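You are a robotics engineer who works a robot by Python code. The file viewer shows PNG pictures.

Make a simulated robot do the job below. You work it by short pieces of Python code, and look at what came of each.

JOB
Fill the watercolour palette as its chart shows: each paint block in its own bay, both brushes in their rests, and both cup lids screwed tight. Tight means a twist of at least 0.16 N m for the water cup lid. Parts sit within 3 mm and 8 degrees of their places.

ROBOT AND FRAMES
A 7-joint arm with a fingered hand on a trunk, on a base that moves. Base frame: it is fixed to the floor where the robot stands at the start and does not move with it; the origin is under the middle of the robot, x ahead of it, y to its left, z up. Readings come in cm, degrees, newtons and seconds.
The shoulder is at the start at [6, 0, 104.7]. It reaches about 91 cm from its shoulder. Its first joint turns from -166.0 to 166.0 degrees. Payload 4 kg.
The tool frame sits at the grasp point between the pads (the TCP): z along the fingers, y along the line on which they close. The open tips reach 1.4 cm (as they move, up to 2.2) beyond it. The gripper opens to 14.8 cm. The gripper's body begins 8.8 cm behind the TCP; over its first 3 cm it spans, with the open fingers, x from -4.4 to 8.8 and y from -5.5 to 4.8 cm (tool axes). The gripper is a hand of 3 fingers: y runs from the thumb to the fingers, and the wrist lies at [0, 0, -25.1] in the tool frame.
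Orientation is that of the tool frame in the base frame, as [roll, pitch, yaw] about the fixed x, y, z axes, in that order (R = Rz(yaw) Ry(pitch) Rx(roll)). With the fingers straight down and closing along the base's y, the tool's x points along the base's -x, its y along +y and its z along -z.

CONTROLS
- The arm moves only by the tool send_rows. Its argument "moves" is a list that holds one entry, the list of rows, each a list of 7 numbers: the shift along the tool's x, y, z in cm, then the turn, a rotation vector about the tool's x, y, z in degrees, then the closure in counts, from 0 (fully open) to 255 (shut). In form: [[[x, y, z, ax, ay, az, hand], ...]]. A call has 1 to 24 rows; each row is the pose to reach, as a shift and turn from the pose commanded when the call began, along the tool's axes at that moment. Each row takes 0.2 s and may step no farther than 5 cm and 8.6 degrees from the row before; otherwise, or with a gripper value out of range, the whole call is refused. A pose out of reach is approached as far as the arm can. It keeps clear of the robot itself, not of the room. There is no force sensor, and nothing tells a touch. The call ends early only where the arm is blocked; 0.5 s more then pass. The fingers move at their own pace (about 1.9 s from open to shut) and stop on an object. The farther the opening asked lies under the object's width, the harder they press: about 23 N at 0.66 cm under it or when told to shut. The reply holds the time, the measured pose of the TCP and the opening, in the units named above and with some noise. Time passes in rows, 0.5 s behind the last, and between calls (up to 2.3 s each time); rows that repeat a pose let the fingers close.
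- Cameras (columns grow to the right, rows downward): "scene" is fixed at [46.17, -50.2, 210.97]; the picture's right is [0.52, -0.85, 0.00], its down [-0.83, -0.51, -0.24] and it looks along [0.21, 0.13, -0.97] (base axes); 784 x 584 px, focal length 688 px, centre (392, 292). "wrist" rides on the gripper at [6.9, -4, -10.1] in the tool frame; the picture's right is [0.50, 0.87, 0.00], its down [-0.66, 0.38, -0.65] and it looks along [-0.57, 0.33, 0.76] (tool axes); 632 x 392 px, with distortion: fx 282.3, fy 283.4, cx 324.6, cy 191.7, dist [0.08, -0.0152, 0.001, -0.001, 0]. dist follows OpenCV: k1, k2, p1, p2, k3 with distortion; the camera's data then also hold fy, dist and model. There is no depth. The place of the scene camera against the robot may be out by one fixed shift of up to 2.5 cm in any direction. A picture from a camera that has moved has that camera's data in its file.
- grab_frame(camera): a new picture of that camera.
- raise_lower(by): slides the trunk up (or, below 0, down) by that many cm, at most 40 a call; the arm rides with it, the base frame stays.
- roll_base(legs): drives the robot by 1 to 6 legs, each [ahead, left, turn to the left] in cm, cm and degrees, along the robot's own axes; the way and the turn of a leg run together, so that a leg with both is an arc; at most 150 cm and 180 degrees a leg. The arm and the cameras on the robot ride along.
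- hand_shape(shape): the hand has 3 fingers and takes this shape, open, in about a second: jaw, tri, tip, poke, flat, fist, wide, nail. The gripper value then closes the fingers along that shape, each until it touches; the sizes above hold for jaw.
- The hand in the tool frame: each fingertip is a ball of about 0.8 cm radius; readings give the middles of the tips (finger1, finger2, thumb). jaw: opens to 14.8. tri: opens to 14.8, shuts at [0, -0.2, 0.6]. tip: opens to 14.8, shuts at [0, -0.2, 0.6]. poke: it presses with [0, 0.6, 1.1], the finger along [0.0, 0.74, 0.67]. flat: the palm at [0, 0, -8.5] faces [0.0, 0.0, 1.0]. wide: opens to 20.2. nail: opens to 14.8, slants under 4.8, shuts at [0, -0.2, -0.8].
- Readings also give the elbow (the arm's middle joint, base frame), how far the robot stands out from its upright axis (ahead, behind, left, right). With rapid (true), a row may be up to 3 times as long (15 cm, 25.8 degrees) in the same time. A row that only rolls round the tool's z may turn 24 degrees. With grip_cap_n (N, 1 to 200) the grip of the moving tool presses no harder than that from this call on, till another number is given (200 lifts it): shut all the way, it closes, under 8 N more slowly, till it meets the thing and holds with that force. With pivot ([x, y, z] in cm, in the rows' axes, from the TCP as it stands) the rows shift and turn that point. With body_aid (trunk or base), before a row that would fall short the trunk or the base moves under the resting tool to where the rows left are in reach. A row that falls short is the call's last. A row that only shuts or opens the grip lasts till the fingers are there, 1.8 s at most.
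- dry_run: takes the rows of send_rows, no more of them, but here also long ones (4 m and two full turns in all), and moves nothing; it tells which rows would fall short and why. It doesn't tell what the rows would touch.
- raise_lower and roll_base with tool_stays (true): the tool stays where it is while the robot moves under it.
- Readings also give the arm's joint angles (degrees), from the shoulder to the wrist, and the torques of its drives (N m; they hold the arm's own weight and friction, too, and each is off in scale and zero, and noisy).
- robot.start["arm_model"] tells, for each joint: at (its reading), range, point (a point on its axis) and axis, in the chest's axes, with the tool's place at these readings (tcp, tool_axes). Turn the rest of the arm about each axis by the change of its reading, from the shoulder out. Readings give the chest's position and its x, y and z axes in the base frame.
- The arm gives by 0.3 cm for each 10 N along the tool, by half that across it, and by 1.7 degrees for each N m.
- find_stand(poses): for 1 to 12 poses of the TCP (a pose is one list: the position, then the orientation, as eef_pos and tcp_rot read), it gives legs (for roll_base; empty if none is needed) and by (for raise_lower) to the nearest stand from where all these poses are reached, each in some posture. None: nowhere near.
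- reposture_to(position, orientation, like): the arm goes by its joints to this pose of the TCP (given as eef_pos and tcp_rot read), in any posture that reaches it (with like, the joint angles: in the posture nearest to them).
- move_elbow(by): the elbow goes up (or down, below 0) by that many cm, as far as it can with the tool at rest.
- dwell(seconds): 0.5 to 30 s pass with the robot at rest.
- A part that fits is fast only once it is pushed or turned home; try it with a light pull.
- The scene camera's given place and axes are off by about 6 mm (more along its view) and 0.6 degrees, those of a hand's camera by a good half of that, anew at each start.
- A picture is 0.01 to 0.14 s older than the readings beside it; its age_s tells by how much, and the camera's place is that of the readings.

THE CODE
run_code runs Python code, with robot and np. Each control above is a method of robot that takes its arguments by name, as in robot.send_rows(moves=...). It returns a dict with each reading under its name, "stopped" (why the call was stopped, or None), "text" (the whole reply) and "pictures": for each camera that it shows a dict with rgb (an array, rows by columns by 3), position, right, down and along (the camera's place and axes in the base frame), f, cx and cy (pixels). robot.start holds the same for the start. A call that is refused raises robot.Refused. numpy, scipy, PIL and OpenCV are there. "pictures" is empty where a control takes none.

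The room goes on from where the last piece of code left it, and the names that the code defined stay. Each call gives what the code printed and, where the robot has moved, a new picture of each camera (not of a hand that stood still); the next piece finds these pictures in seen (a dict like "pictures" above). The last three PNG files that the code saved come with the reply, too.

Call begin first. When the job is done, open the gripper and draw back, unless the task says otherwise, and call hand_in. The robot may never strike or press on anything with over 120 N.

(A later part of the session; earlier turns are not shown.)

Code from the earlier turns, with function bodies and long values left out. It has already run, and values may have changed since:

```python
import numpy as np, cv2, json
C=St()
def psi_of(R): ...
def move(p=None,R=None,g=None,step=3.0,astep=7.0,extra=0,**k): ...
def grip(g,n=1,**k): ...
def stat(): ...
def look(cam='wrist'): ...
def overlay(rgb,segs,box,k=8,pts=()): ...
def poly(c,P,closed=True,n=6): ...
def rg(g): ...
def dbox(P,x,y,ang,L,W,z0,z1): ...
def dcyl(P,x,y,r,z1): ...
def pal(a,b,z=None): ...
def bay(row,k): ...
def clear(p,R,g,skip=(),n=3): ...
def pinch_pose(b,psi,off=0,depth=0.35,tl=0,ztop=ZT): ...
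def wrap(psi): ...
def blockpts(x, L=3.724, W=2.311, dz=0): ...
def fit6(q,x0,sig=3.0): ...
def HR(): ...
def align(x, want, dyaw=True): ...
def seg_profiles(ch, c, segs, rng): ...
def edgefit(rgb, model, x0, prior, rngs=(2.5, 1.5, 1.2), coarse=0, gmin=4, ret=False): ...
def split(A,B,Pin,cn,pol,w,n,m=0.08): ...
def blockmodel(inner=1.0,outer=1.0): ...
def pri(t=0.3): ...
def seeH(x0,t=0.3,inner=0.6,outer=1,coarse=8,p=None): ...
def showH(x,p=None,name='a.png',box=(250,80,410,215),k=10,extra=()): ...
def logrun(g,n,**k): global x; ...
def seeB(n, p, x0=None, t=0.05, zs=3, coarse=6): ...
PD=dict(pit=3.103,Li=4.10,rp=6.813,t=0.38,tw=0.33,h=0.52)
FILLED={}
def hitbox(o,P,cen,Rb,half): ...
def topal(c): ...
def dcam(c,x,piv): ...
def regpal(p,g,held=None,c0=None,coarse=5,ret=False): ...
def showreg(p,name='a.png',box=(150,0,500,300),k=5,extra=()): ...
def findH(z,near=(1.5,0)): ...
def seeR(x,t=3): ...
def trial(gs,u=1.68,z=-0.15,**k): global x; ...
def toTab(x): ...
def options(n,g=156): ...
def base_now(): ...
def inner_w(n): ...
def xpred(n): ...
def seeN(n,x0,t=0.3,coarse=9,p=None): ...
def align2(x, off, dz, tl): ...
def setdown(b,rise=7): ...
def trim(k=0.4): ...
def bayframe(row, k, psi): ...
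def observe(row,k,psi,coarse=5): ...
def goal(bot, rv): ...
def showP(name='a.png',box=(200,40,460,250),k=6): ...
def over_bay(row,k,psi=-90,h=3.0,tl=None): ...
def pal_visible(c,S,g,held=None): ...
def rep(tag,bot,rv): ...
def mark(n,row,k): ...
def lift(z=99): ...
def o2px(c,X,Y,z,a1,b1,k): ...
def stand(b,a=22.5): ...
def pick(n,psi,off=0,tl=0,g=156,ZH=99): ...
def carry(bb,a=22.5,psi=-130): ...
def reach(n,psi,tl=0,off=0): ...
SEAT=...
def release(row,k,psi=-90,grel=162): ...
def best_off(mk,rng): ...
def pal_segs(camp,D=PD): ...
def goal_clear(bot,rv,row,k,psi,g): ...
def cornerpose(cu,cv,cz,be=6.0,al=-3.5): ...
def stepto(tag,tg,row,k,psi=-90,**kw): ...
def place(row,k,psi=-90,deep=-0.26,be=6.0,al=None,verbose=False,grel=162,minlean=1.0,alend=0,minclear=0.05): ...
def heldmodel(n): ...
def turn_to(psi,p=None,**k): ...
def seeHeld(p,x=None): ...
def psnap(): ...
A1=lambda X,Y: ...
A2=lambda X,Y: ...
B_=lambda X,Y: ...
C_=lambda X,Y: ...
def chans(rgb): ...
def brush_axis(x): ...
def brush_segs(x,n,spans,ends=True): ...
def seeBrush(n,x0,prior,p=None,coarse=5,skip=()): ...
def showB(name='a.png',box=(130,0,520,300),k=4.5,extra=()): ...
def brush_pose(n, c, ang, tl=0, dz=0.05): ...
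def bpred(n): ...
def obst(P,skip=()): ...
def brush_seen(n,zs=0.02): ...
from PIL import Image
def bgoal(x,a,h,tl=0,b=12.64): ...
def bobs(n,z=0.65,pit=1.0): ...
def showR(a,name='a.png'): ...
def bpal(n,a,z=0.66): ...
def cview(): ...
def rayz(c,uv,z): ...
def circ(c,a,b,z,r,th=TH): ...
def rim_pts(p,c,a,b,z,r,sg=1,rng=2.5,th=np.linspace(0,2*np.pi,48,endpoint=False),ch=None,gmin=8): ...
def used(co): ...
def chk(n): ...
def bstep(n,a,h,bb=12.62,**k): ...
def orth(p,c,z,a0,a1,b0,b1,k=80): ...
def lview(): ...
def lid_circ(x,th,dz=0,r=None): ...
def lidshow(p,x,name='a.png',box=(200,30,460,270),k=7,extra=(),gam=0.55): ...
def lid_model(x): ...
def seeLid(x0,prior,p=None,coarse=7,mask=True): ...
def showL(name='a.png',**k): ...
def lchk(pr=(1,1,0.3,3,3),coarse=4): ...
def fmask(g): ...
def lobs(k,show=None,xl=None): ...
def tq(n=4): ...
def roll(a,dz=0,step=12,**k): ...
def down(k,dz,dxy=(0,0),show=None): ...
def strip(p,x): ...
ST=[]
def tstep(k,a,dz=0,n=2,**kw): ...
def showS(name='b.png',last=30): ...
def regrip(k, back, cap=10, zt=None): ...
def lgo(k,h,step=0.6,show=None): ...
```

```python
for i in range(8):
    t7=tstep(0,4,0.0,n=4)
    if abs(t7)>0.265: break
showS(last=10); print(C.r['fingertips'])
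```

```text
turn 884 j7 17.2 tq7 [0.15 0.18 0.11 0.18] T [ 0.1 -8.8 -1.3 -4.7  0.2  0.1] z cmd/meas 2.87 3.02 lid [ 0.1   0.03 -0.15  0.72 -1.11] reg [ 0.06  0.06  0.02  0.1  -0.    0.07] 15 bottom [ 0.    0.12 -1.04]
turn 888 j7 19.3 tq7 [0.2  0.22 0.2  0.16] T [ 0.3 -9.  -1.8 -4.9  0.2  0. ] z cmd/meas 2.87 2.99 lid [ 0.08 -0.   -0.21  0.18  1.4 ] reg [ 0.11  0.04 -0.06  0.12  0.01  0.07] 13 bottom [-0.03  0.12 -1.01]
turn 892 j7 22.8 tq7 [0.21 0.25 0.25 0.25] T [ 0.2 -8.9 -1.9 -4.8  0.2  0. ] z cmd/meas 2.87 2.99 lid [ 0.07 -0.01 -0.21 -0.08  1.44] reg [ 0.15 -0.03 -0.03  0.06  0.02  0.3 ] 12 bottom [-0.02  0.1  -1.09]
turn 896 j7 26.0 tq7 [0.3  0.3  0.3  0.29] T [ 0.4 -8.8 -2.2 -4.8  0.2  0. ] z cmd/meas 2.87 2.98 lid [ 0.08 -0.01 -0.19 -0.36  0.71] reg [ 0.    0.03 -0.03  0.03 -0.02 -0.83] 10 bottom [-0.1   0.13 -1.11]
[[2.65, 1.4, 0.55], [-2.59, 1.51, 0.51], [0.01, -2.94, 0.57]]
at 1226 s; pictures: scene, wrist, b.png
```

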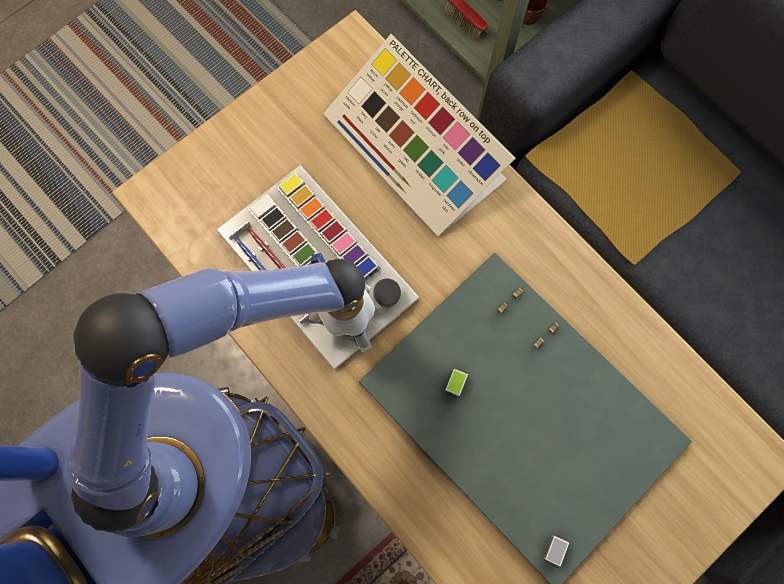

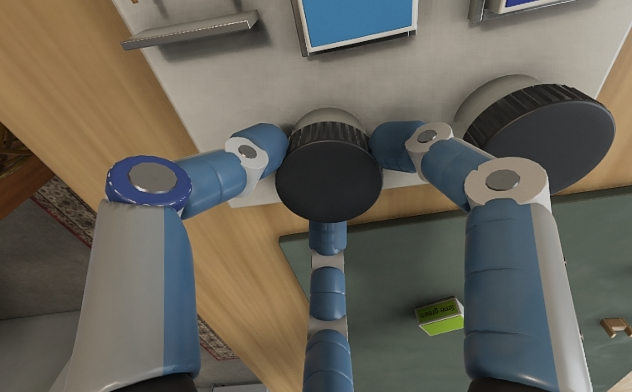

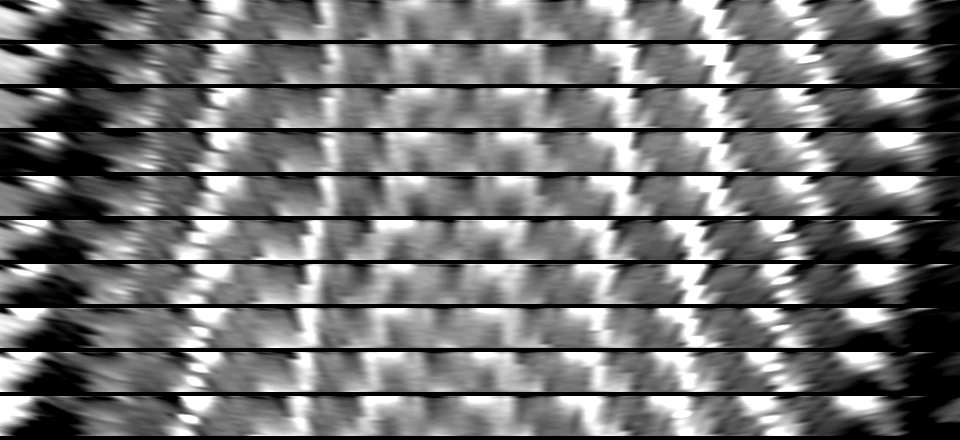

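```python
grip(166); grip(154); T=tq(3); print(T[:,6]); d=lobs(0); ST.append(strip(C.img,C.ls[0])); showS('c.png',last=4)
move(C.p+[0,0,2.5],step=0.8); move([C.p[0],C.p[1],99.5],psi_of(C.R),step=2.5); trim()
grip(60,grip_cap_n=200)
FV=[]
def fview():
    C.r=robot.dwell(seconds=0.5); p=look(); c,cor,err,nf,ns=regpal(p,C.g); print(cor.round(2),round(err,2),nf,ns); FV.append((p,c)); return p,c
turn_to(-180,[75,-6,101]); fview()
turn_to(-180,[75,3,100]); fview()
turn_to(-180,[75,14,100]); fview()
W_=Image.new('RGB',(1896,1764))
for i,(p,c) in enumerate(FV): W_.paste(Image.fromarray(p['rgb'][:196]).resize((1896,588),Image.LANCZOS),(0,588*i))
W_.save('a.png')
print(PD,SEAT,FILLED)
```

```text
[-0.01 -0.02 -0.02]
1229.2 lid [ 0.07 -0.02 -0.22 -0.44  1.16] 0.12 reg [-0.02  0.06 -0.03  0.06 -0.   -0.13] 0.11 9 | axis [-0.08  0.06] tcp z 2.94 lid bottom [-0.05  0.13 -1.04] lean [-0.01  0.09] 
[-0.09 -0.02  0.03  0.05  0.04  0.03] 0.19 61 61
[-0.07 -0.01  0.13 -0.   -0.02 -0.07] 0.17 119 122
[-0.   -0.02 -0.02 -0.2  -0.11 -0.03] 0.16 104 117
{'pit': 3.103, 'Li': 4.15, 'rp': 6.813, 't': 0.36, 'tw': 0.27, 'h': 0.52} {(1, 0): (-0.01, -0.03, 0.2), (1, 1): (0.04, 0.03, 0.1), (1, 2): (0.06, -0.05, -0.1), (1, 3): (0.06, -0.05, 0.1), (1, 4): (-0.04, -0.05, -0.5), (1, 5): (-0.06, -0.07, -0.2), (1, 6): (np.float64(0.05038197355825142), np.float64(-0.0803058357855299), np.float64(-0.1956541795723501)), (1, 7): (np.float64(0.04337795781556189), np.float64(-0.0390242635220197), np.float64(0.2694731829792112)), (0, 0): (np.float64(0.04053524029533804), np.float64(-0.01011899195290981), np.float64(0.5445909513415478)), (0, 1): (np.float64(-0.041637567631839435), np.float64(-0.047513498087848806), np.float64(-0.01797636793676939)), (0, 2): (np.float64(0.059171462363316066), np.float64(-0.03901369822507432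), np.float64(-0.29045800553080714)), (0, 3): (np.float64(0.002024016939883465), np.float64(-0.046547829030981036), np.float64(-0.18027003221864263)), (0, 4): (np.float64(-0.0008844433022481347), np.float64(-0.028452926140991465), np.float64(0.04350522664966676)), (0, 5): (np.float64(0.050059383120179365), np.float64(-0.021429395781746085), np.float64(-0.16448719510591925)), (0, 6): (np.float64(0.053781119228990766), np.float64(-0.027207514672107982), np.float64(-0.1333312842000652)), (0, 7): (np.float64(-0.01866361182581832), np.float64(0.162103155800583), np.float64(-0.6842630989935627))} {(1, 0): 'ultra', (1, 1): 'violet', (1, 2): 'pink', (1, 3): 'crimson', (1, 4): 'red', (1, 5): 'orange', (1, 6): 'ochre', (1, 7): 'lemon', (0, 0): 'cerulean', (0, 1): 'turq', (0, 2): 'viridian', (0, 3): 'sap', (0, 4): 'sienna', (0, 5): 'umber', (0, 6): 'black', (0, 7): 'white'}
at 1239 s; pictures: scene, wrist, c.png, a.png
```

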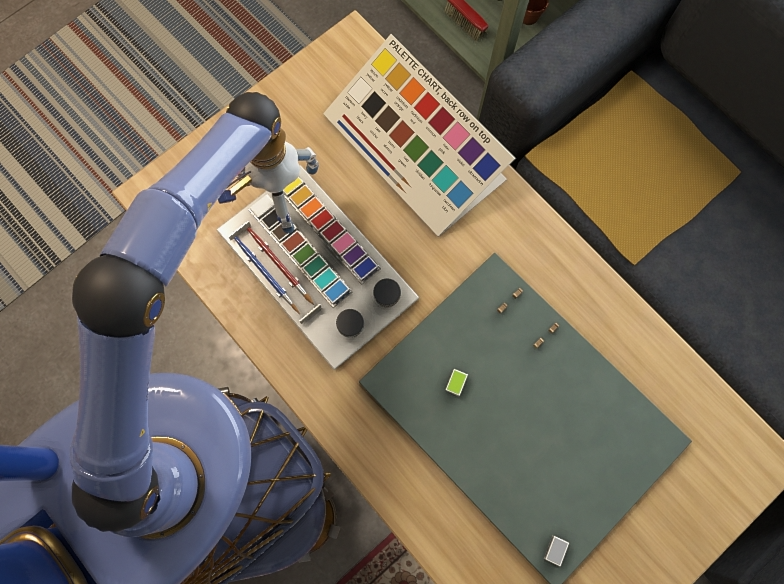

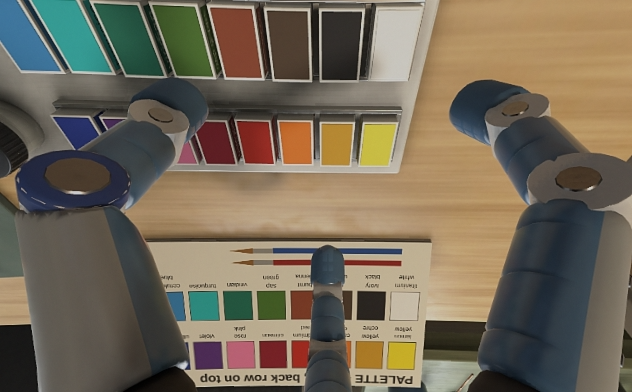

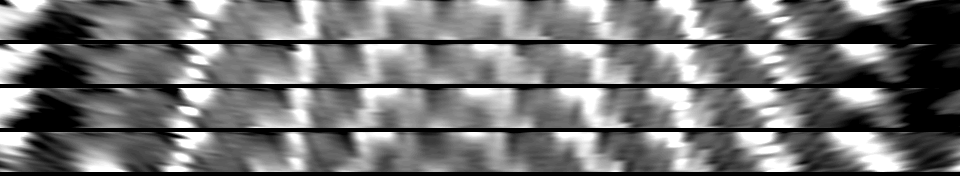

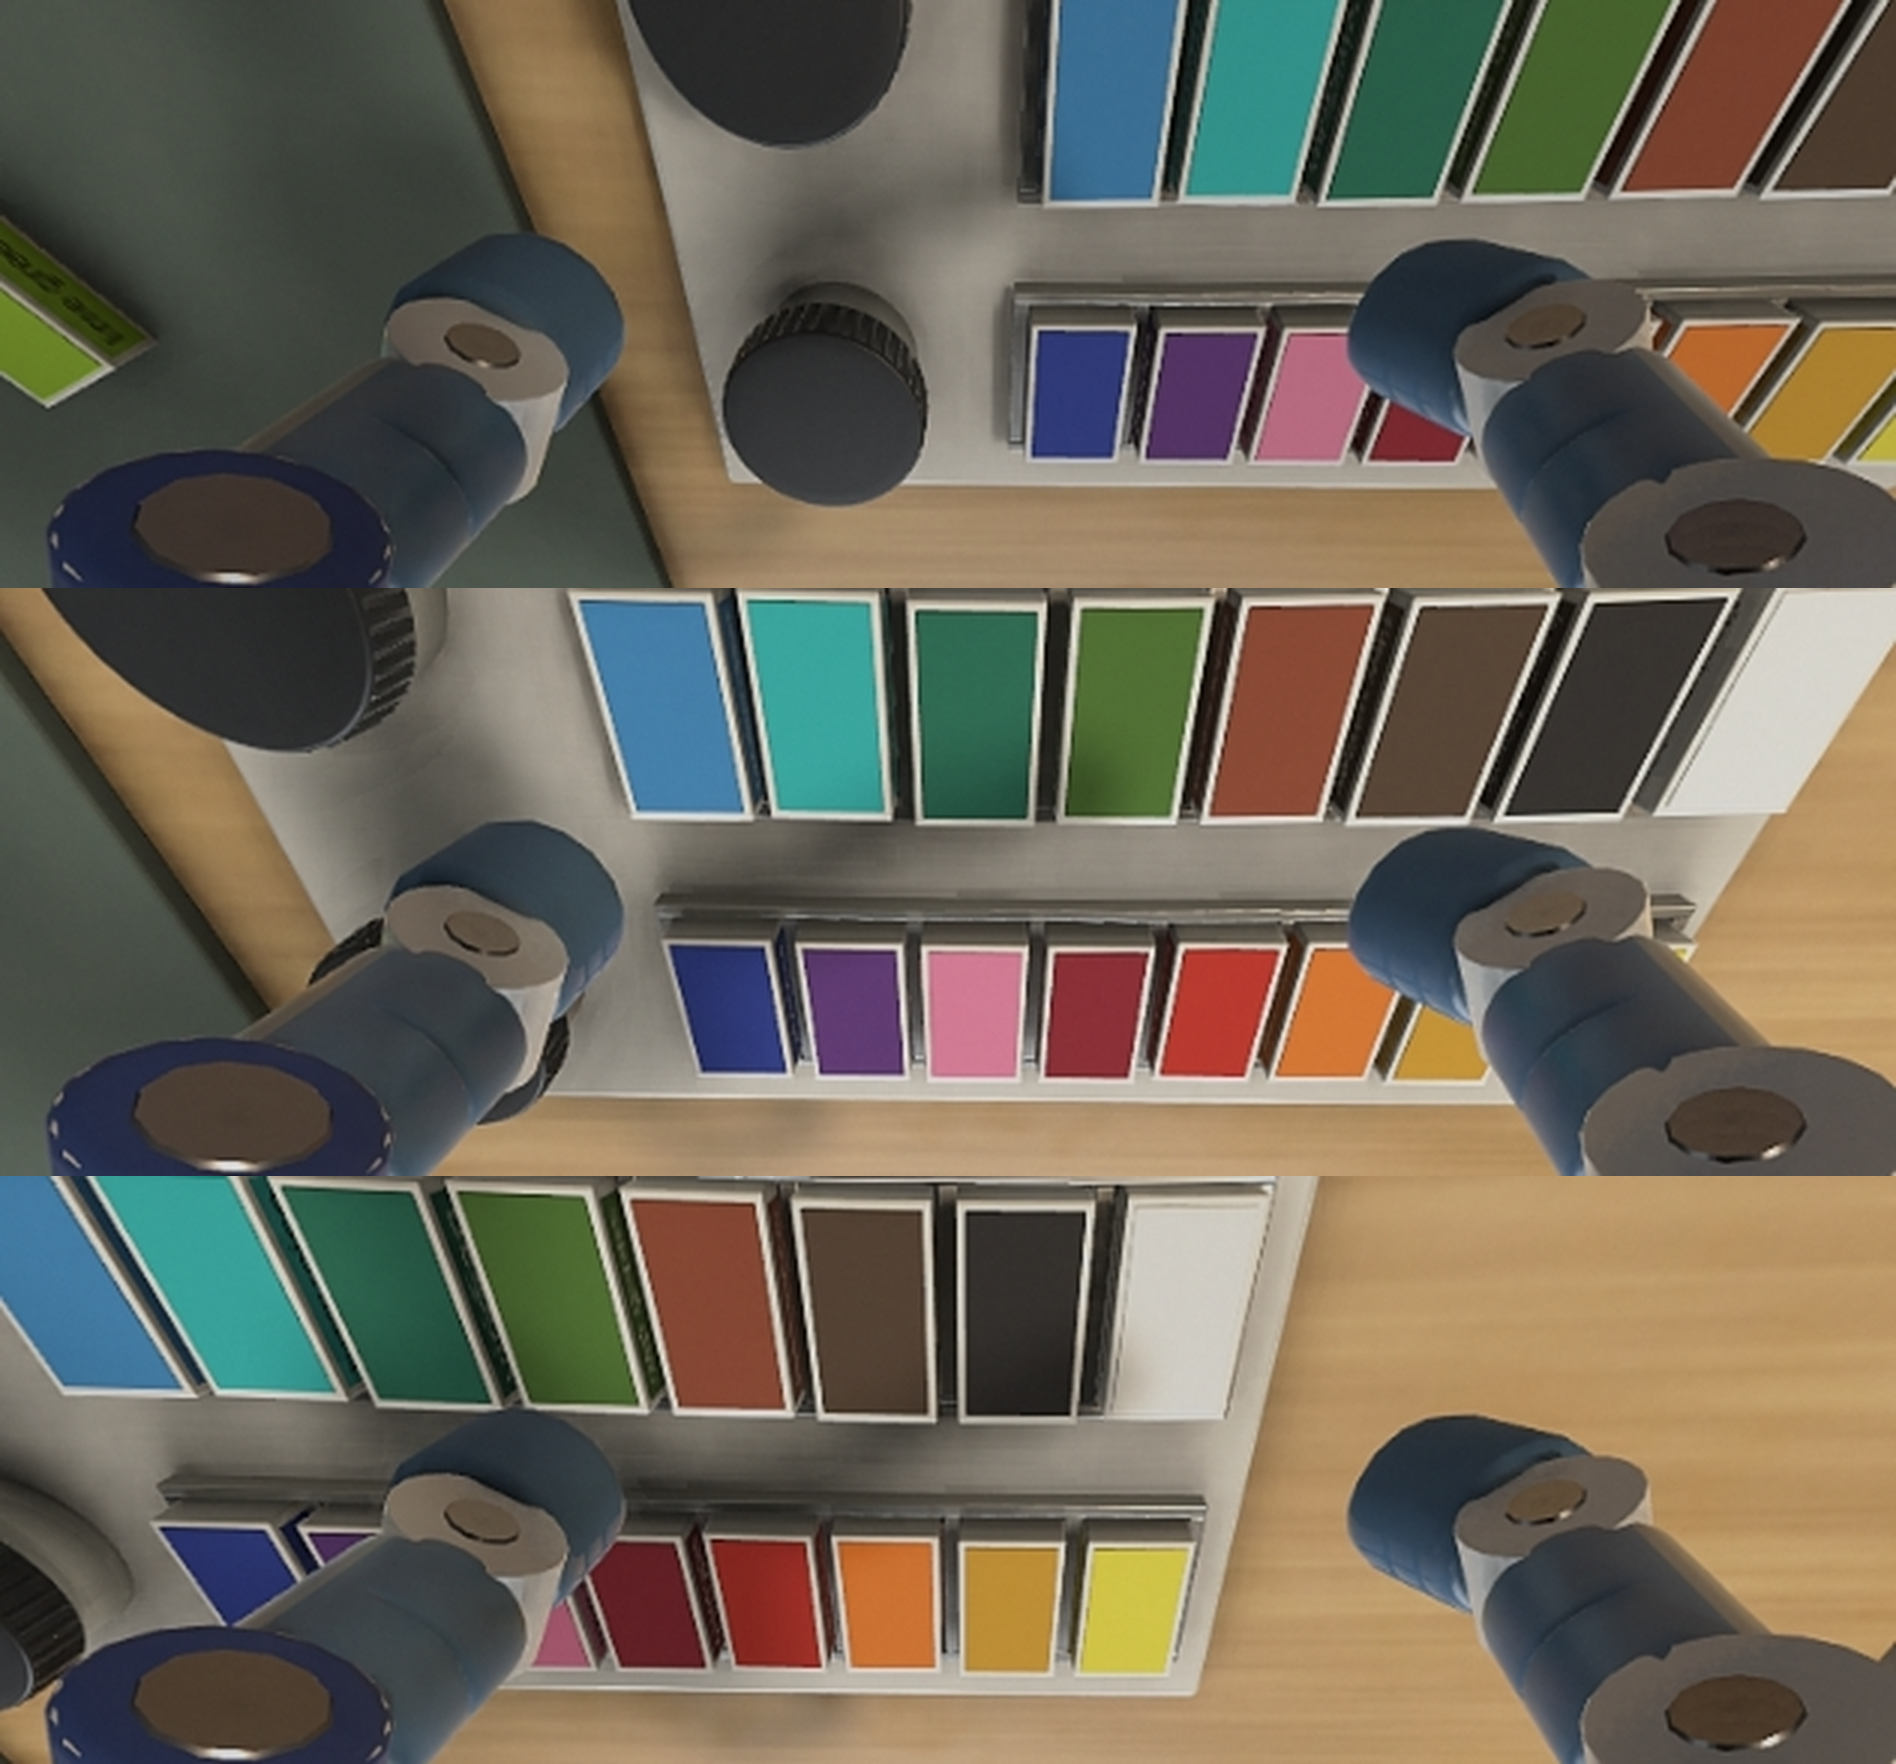

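```python
def blkov(p,c,box,k):
    segs=[]
    for (row,kk) in FILLED:
        ce=np.array([row*PD['rp'],(kk+.5)*PD['pit'],1.16])
        for L,Wd,col in((3.724,2.311,'cyan'),):
            P=[ce+np.array([i*L/2,j*Wd/2,0]) for i,j in((1,1),(1,-1),(-1,-1),(-1,1))]
            if ((np.array(P)-c[0])@c[1])[:,2].min()>3 and np.abs(((np.array(P)-c[0])@c[1])[:,:2]/((np.array(P)-c[0])@c[1])[:,2:]).max()<1.3: segs.append((poly(c,P,True,6),col))
    return overlay(p['rgb'],segs,box,k,[])
turn_to(-180,[73.5,18,99],g=100); p,c=fview(); i1=blkov(p,c,(170,0,490,150),6)
turn_to(-270,[72,16,98.5]); p,c=fview(); i2=blkov(p,c,(170,0,490,150),6)
W_=Image.new('RGB',(1920,1800)); W_.paste(i1,(0,0)); W_.paste(i2,(0,900)); W_.save('a.png')
turn_to(-360,[66,7,98.5],g=40); C.r=robot.dwell(seconds=0.5)
for z in(0.5,0.66,0.8): print(z); bpal('blue',-7.65,z); bpal('red',-4.65,z)
bpal('red',-4.65); showB('b.png',box=(100,0,560,220),k=4)
```

```text
[-0.12  0.09 -0.02 -0.18 -0.13 -0.04] 0.19 95 99
[-0.11  0.18  0.03  0.07 -0.28 -0.09] 0.21 94 102
0.5
blue in palette [-7.78 12.64  0.  ] 0.05 34 True reg [ 0.01  0.03  0.04 -0.01 -0.01  0.04] 0.06 27
red in palette [-4.77 12.42  0.14] 0.23 30 True reg [ 0.01  0.03  0.04 -0.01 -0.01  0.04] 0.06 27
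0.66
blue in palette [-7.68 12.68 -0.01] 0.08 34 True reg [ 0.01  0.03  0.04 -0.01 -0.01  0.04] 0.06 27
red in palette [-4.7  12.47  0.14] 0.36 30 True reg [ 0.01  0.03  0.04 -0.01 -0.01  0.04] 0.06 27
0.8
blue in palette [-7.6  12.72  0.01] 0.16 34 True reg [ 0.01  0.03  0.04 -0.01 -0.01  0.04] 0.06 27
red in palette [-4.64 12.51  0.18] 0.41 30 True reg [ 0.01  0.03  0.04 -0.01 -0.01  0.04] 0.06 27
red in palette [-4.7  12.47  0.14] 0.35 30 True reg [ 0.01  0.04  0.04 -0.01 -0.01  0.04] 0.06 27
at 1247 s; pictures: scene, wrist, a.png, b.png
```

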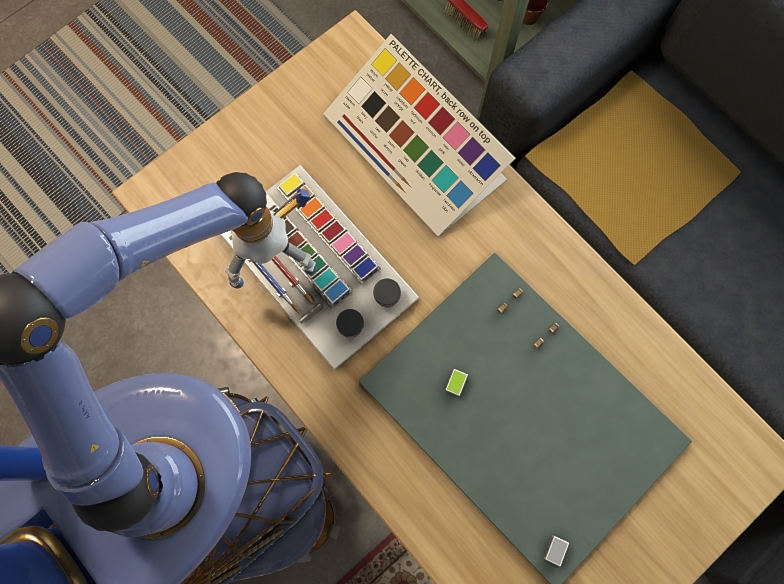

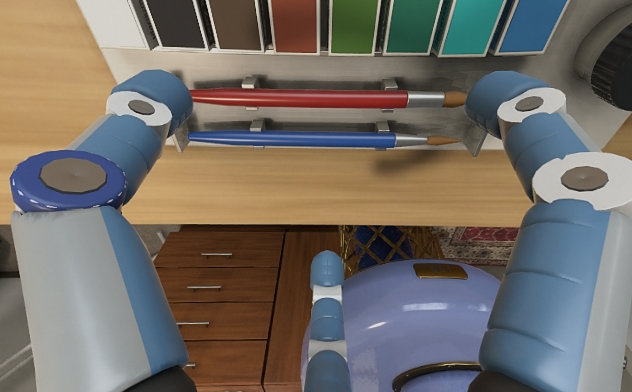

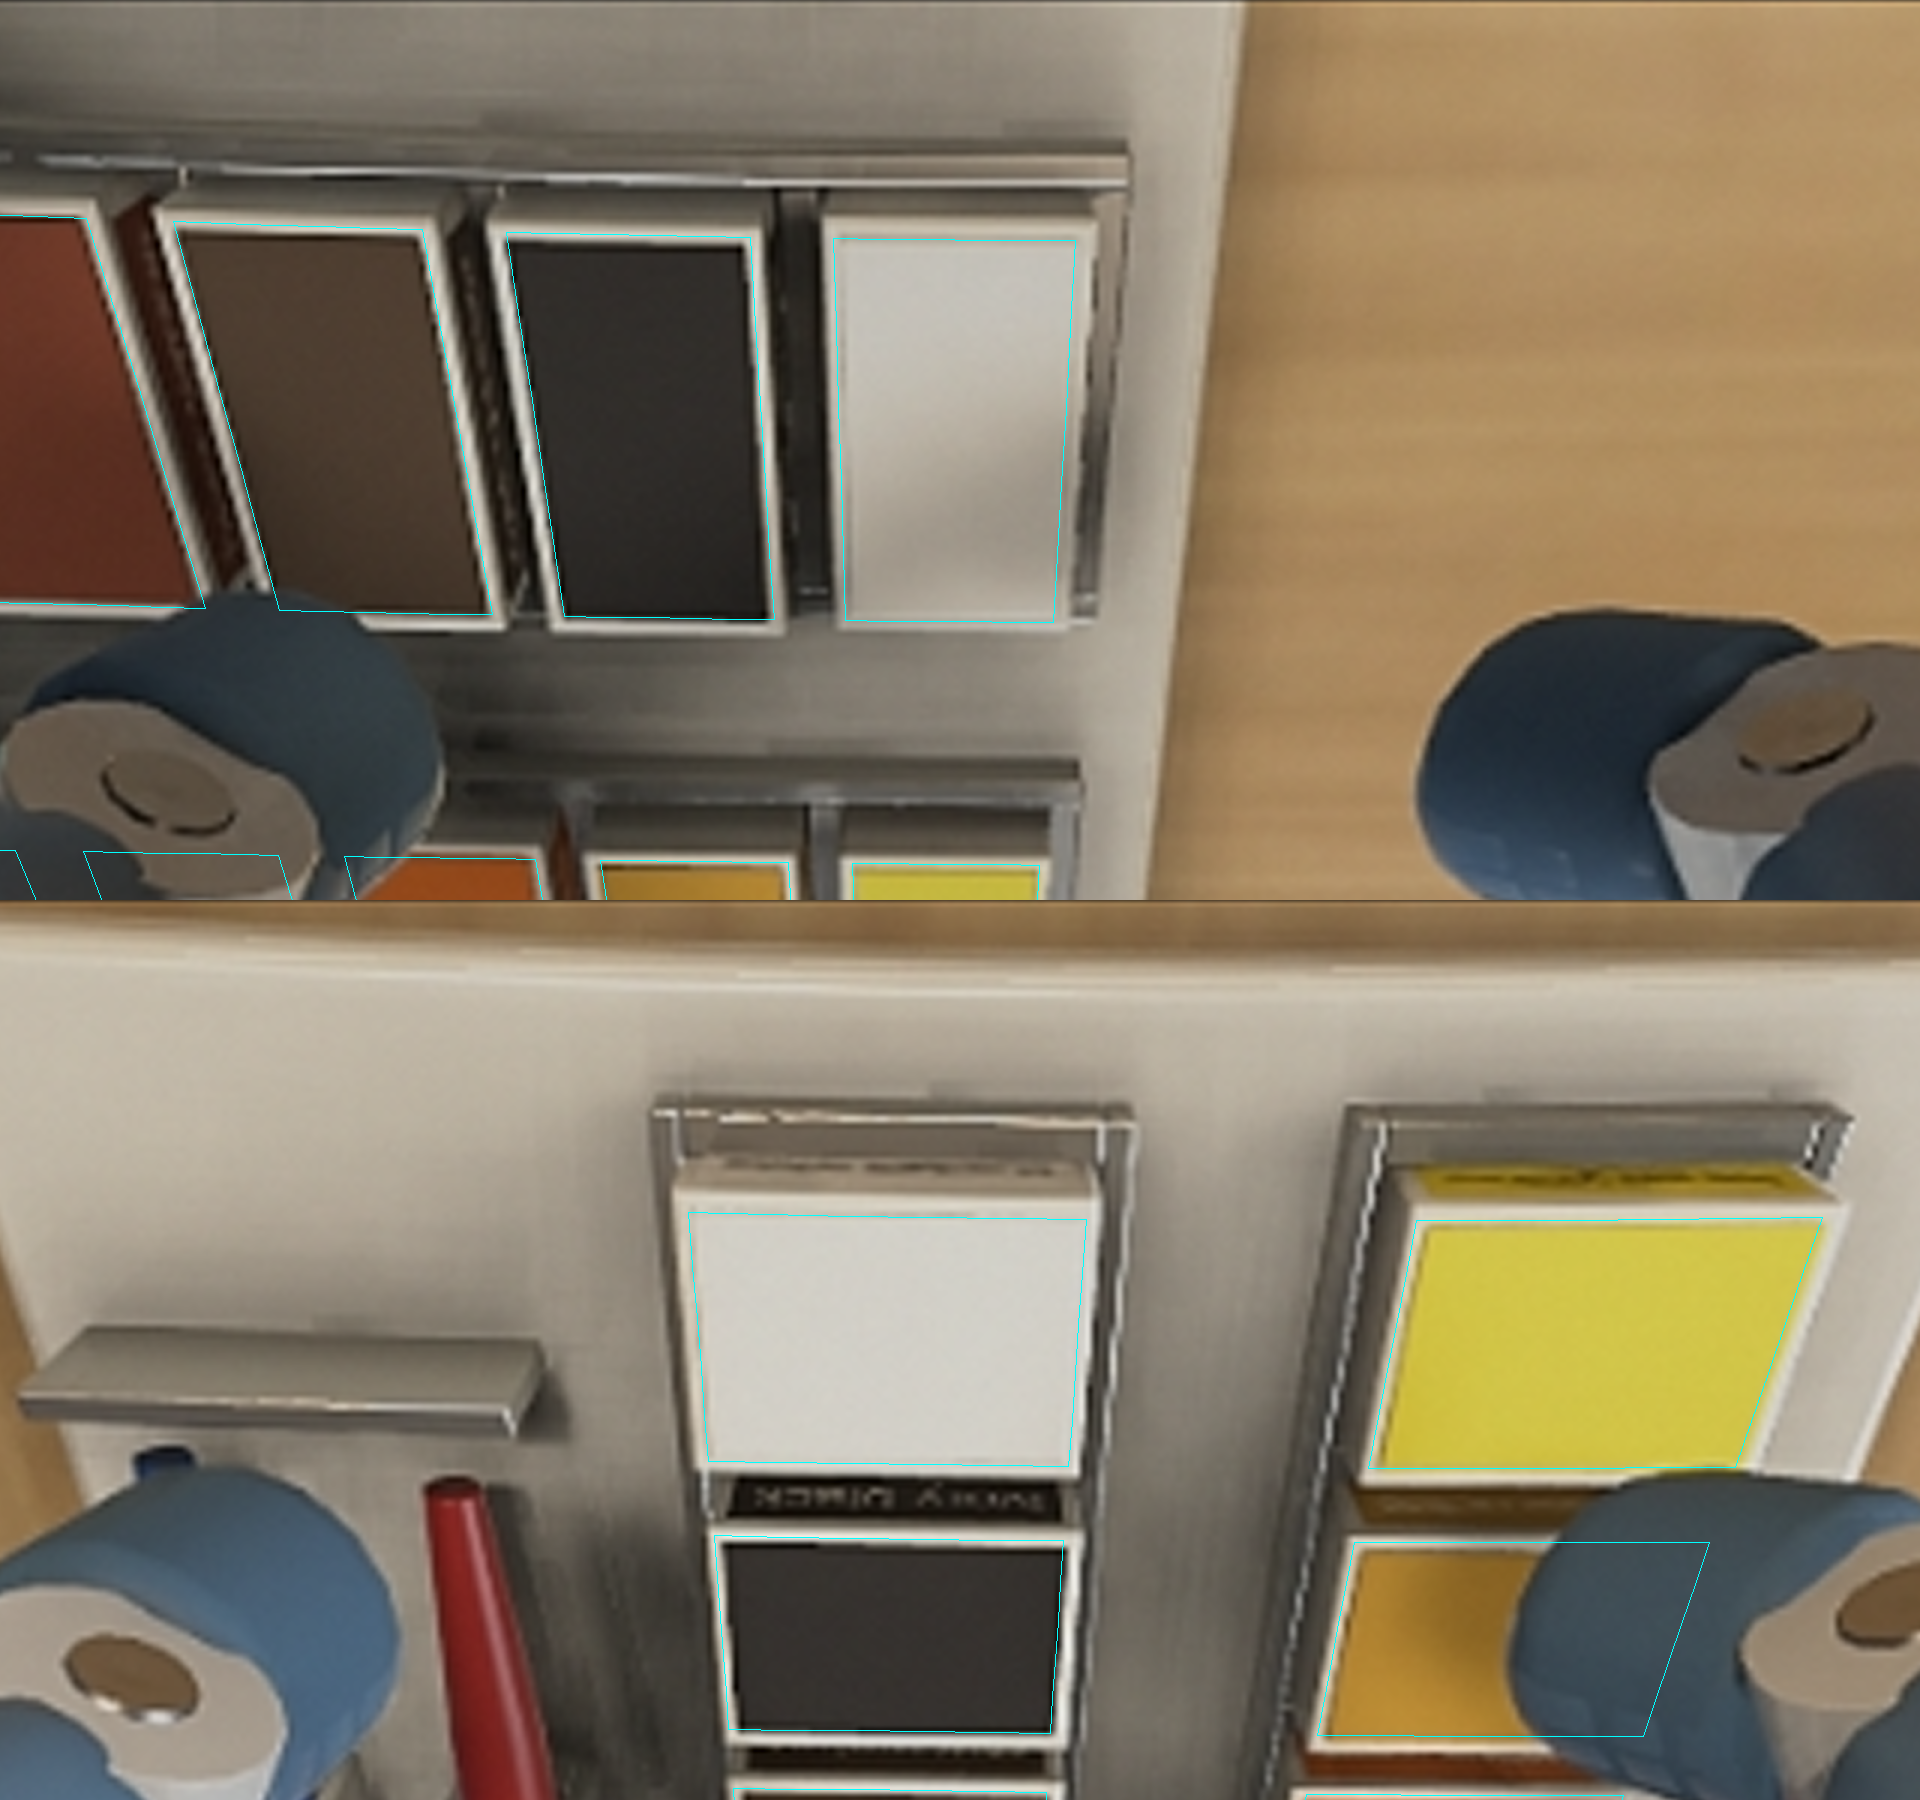

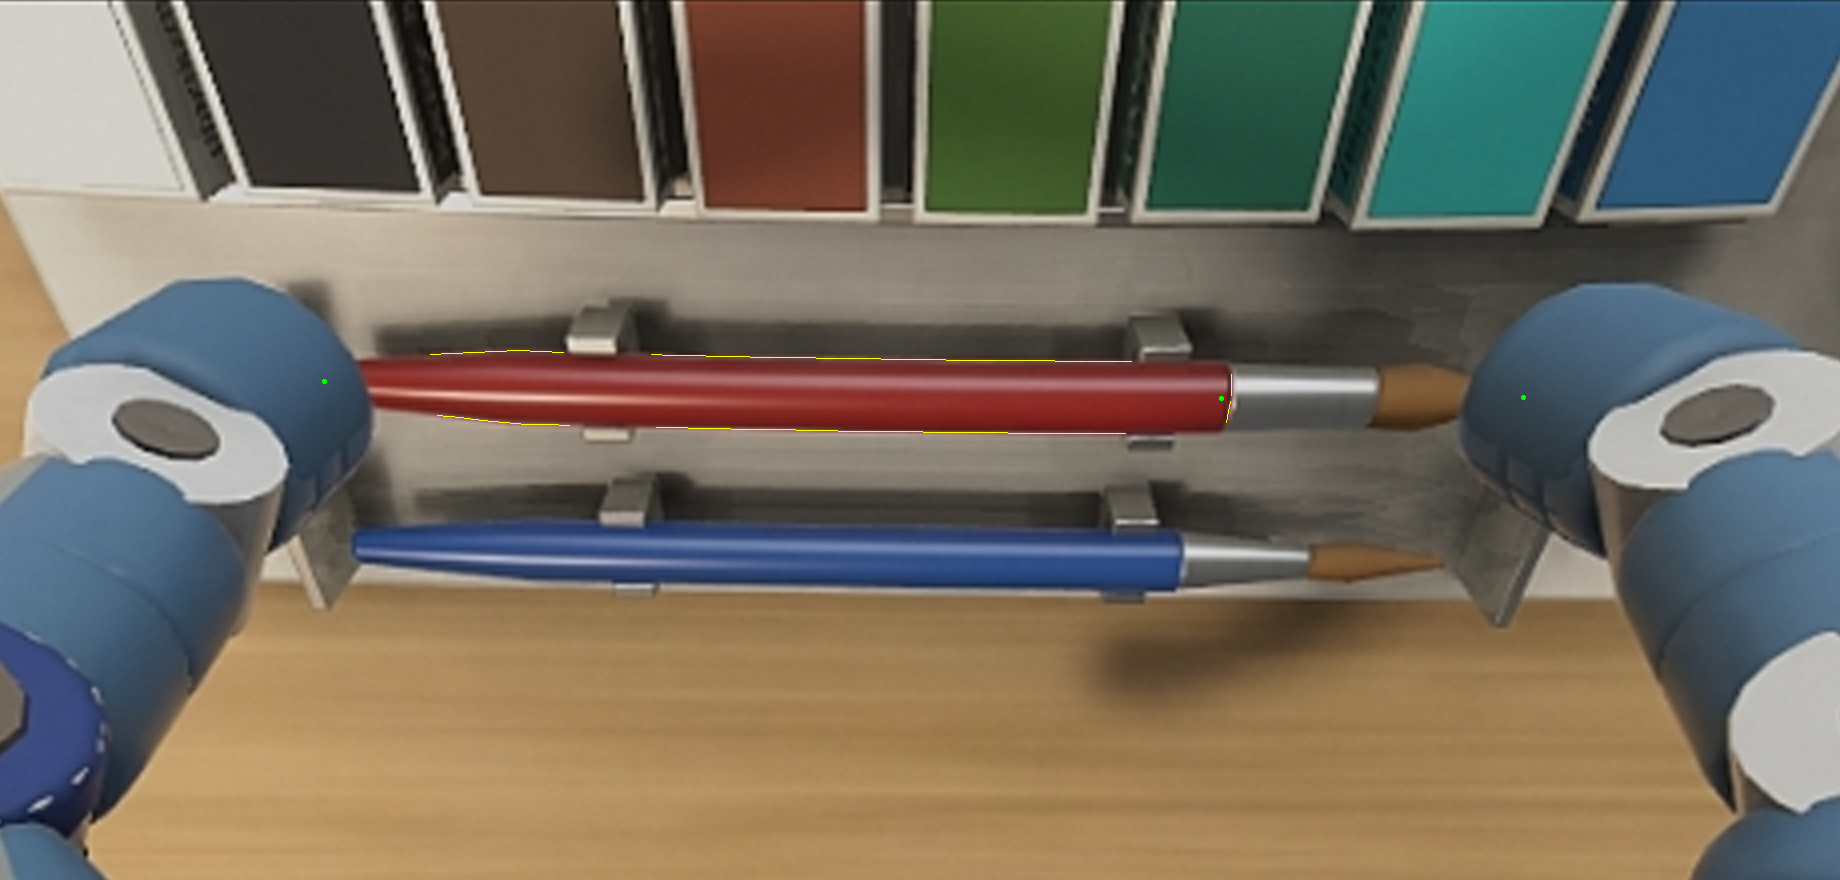

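```python
move([66,5,105],psi_of(C.R),g=0,step=2.5); trim()
turn_to(-240,[64,-8,108]); stand(-10,8)
C.r=robot.dwell(seconds=2); stat(); print(C.r['fingertips'])
s1=look('scene')['rgb']; s0=robot.start['pictures']['scene']['rgb']
W_=Image.new('RGB',(1860,1800))
for i,s_ in enumerate((s0,s1)):
    W_.paste(Image.fromarray(s_[0:584,100:720]).resize((930,876),Image.LANCZOS),(930*i,0))
W_.paste(Image.fromarray(s1[20:380,200:530]).resize((843,920),Image.LANCZOS),(0,880))
dd=np.clip(np.abs(s1.astype(int)-s0.astype(int))*3,0,255).astype(np.uint8); W_.paste(Image.fromarray(dd[0:584,100:720]).resize((930,876)),(930,900))
W_.save('a.png')
```

```text
base [ 8.  -9.7] -0.3
t 1254.7 cmd [ 50.57  -7.38 108.01] 119.9 meas [ 50.78  -7.28 108.09] 119.9 zaxis [ 0.005  0.002 -1.   ] open 14.83 q [-39.4, 5.7, -37.7, 113.5, 4.0, 61.8, -0.3]
[[7.04, 4.13, 0.54], [-7.08, 4.07, 0.67], [0.04, -8.24, 0.56]]
at 1255 s; pictures: scene, wrist, a.png
```

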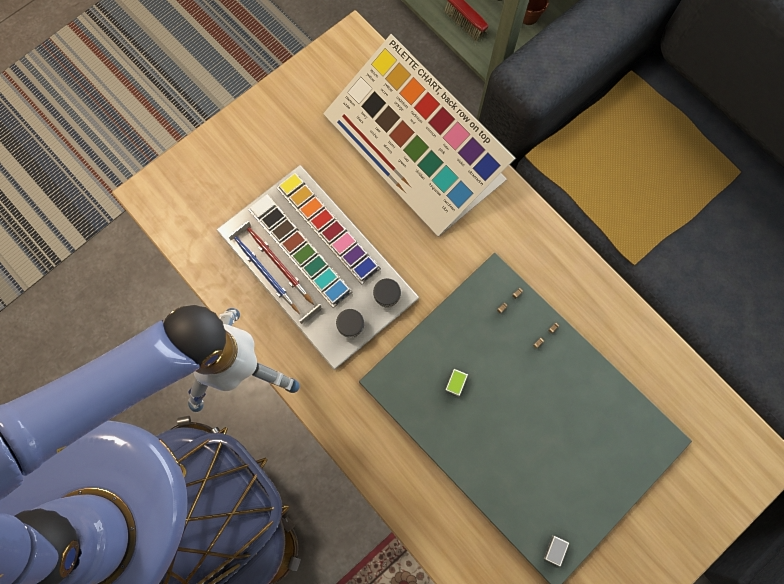

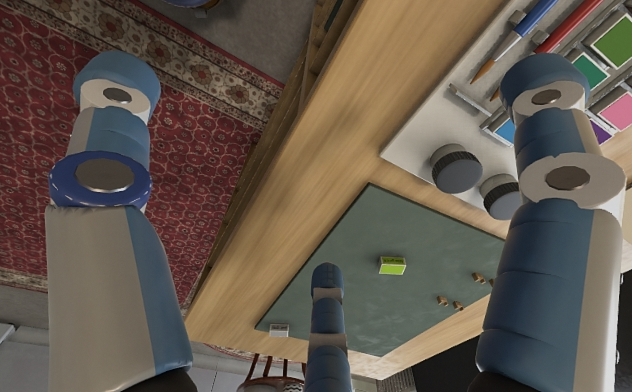

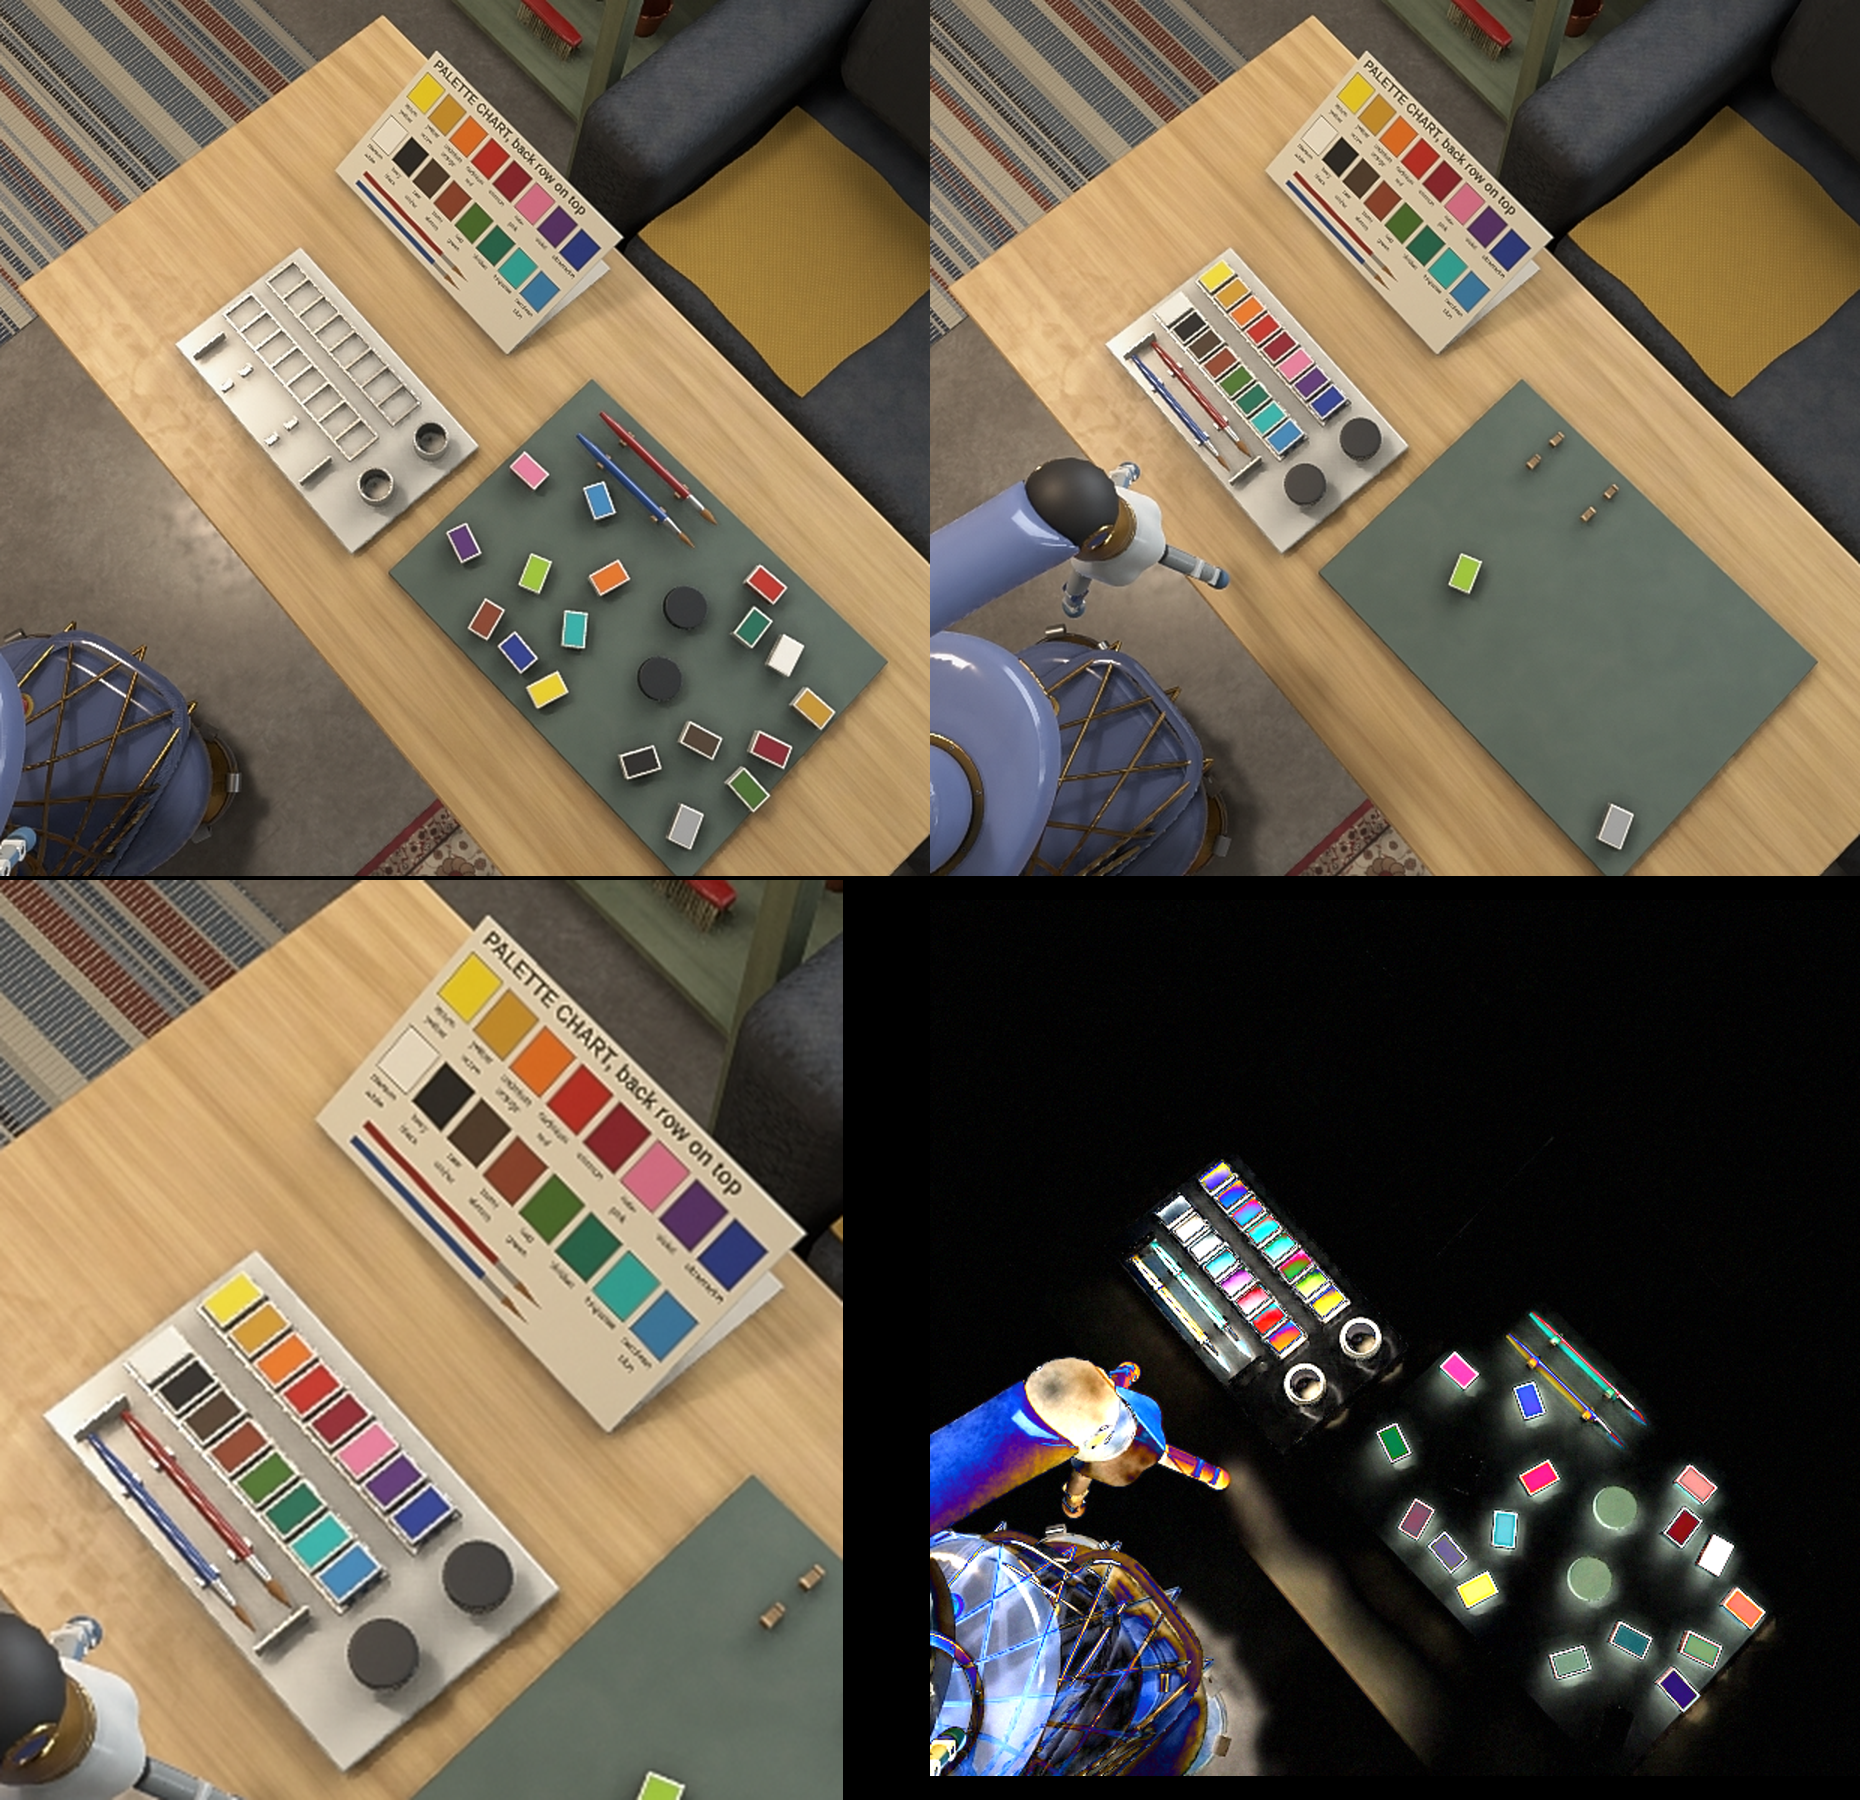

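Request:
hand_in()

```text
Handed in.
```

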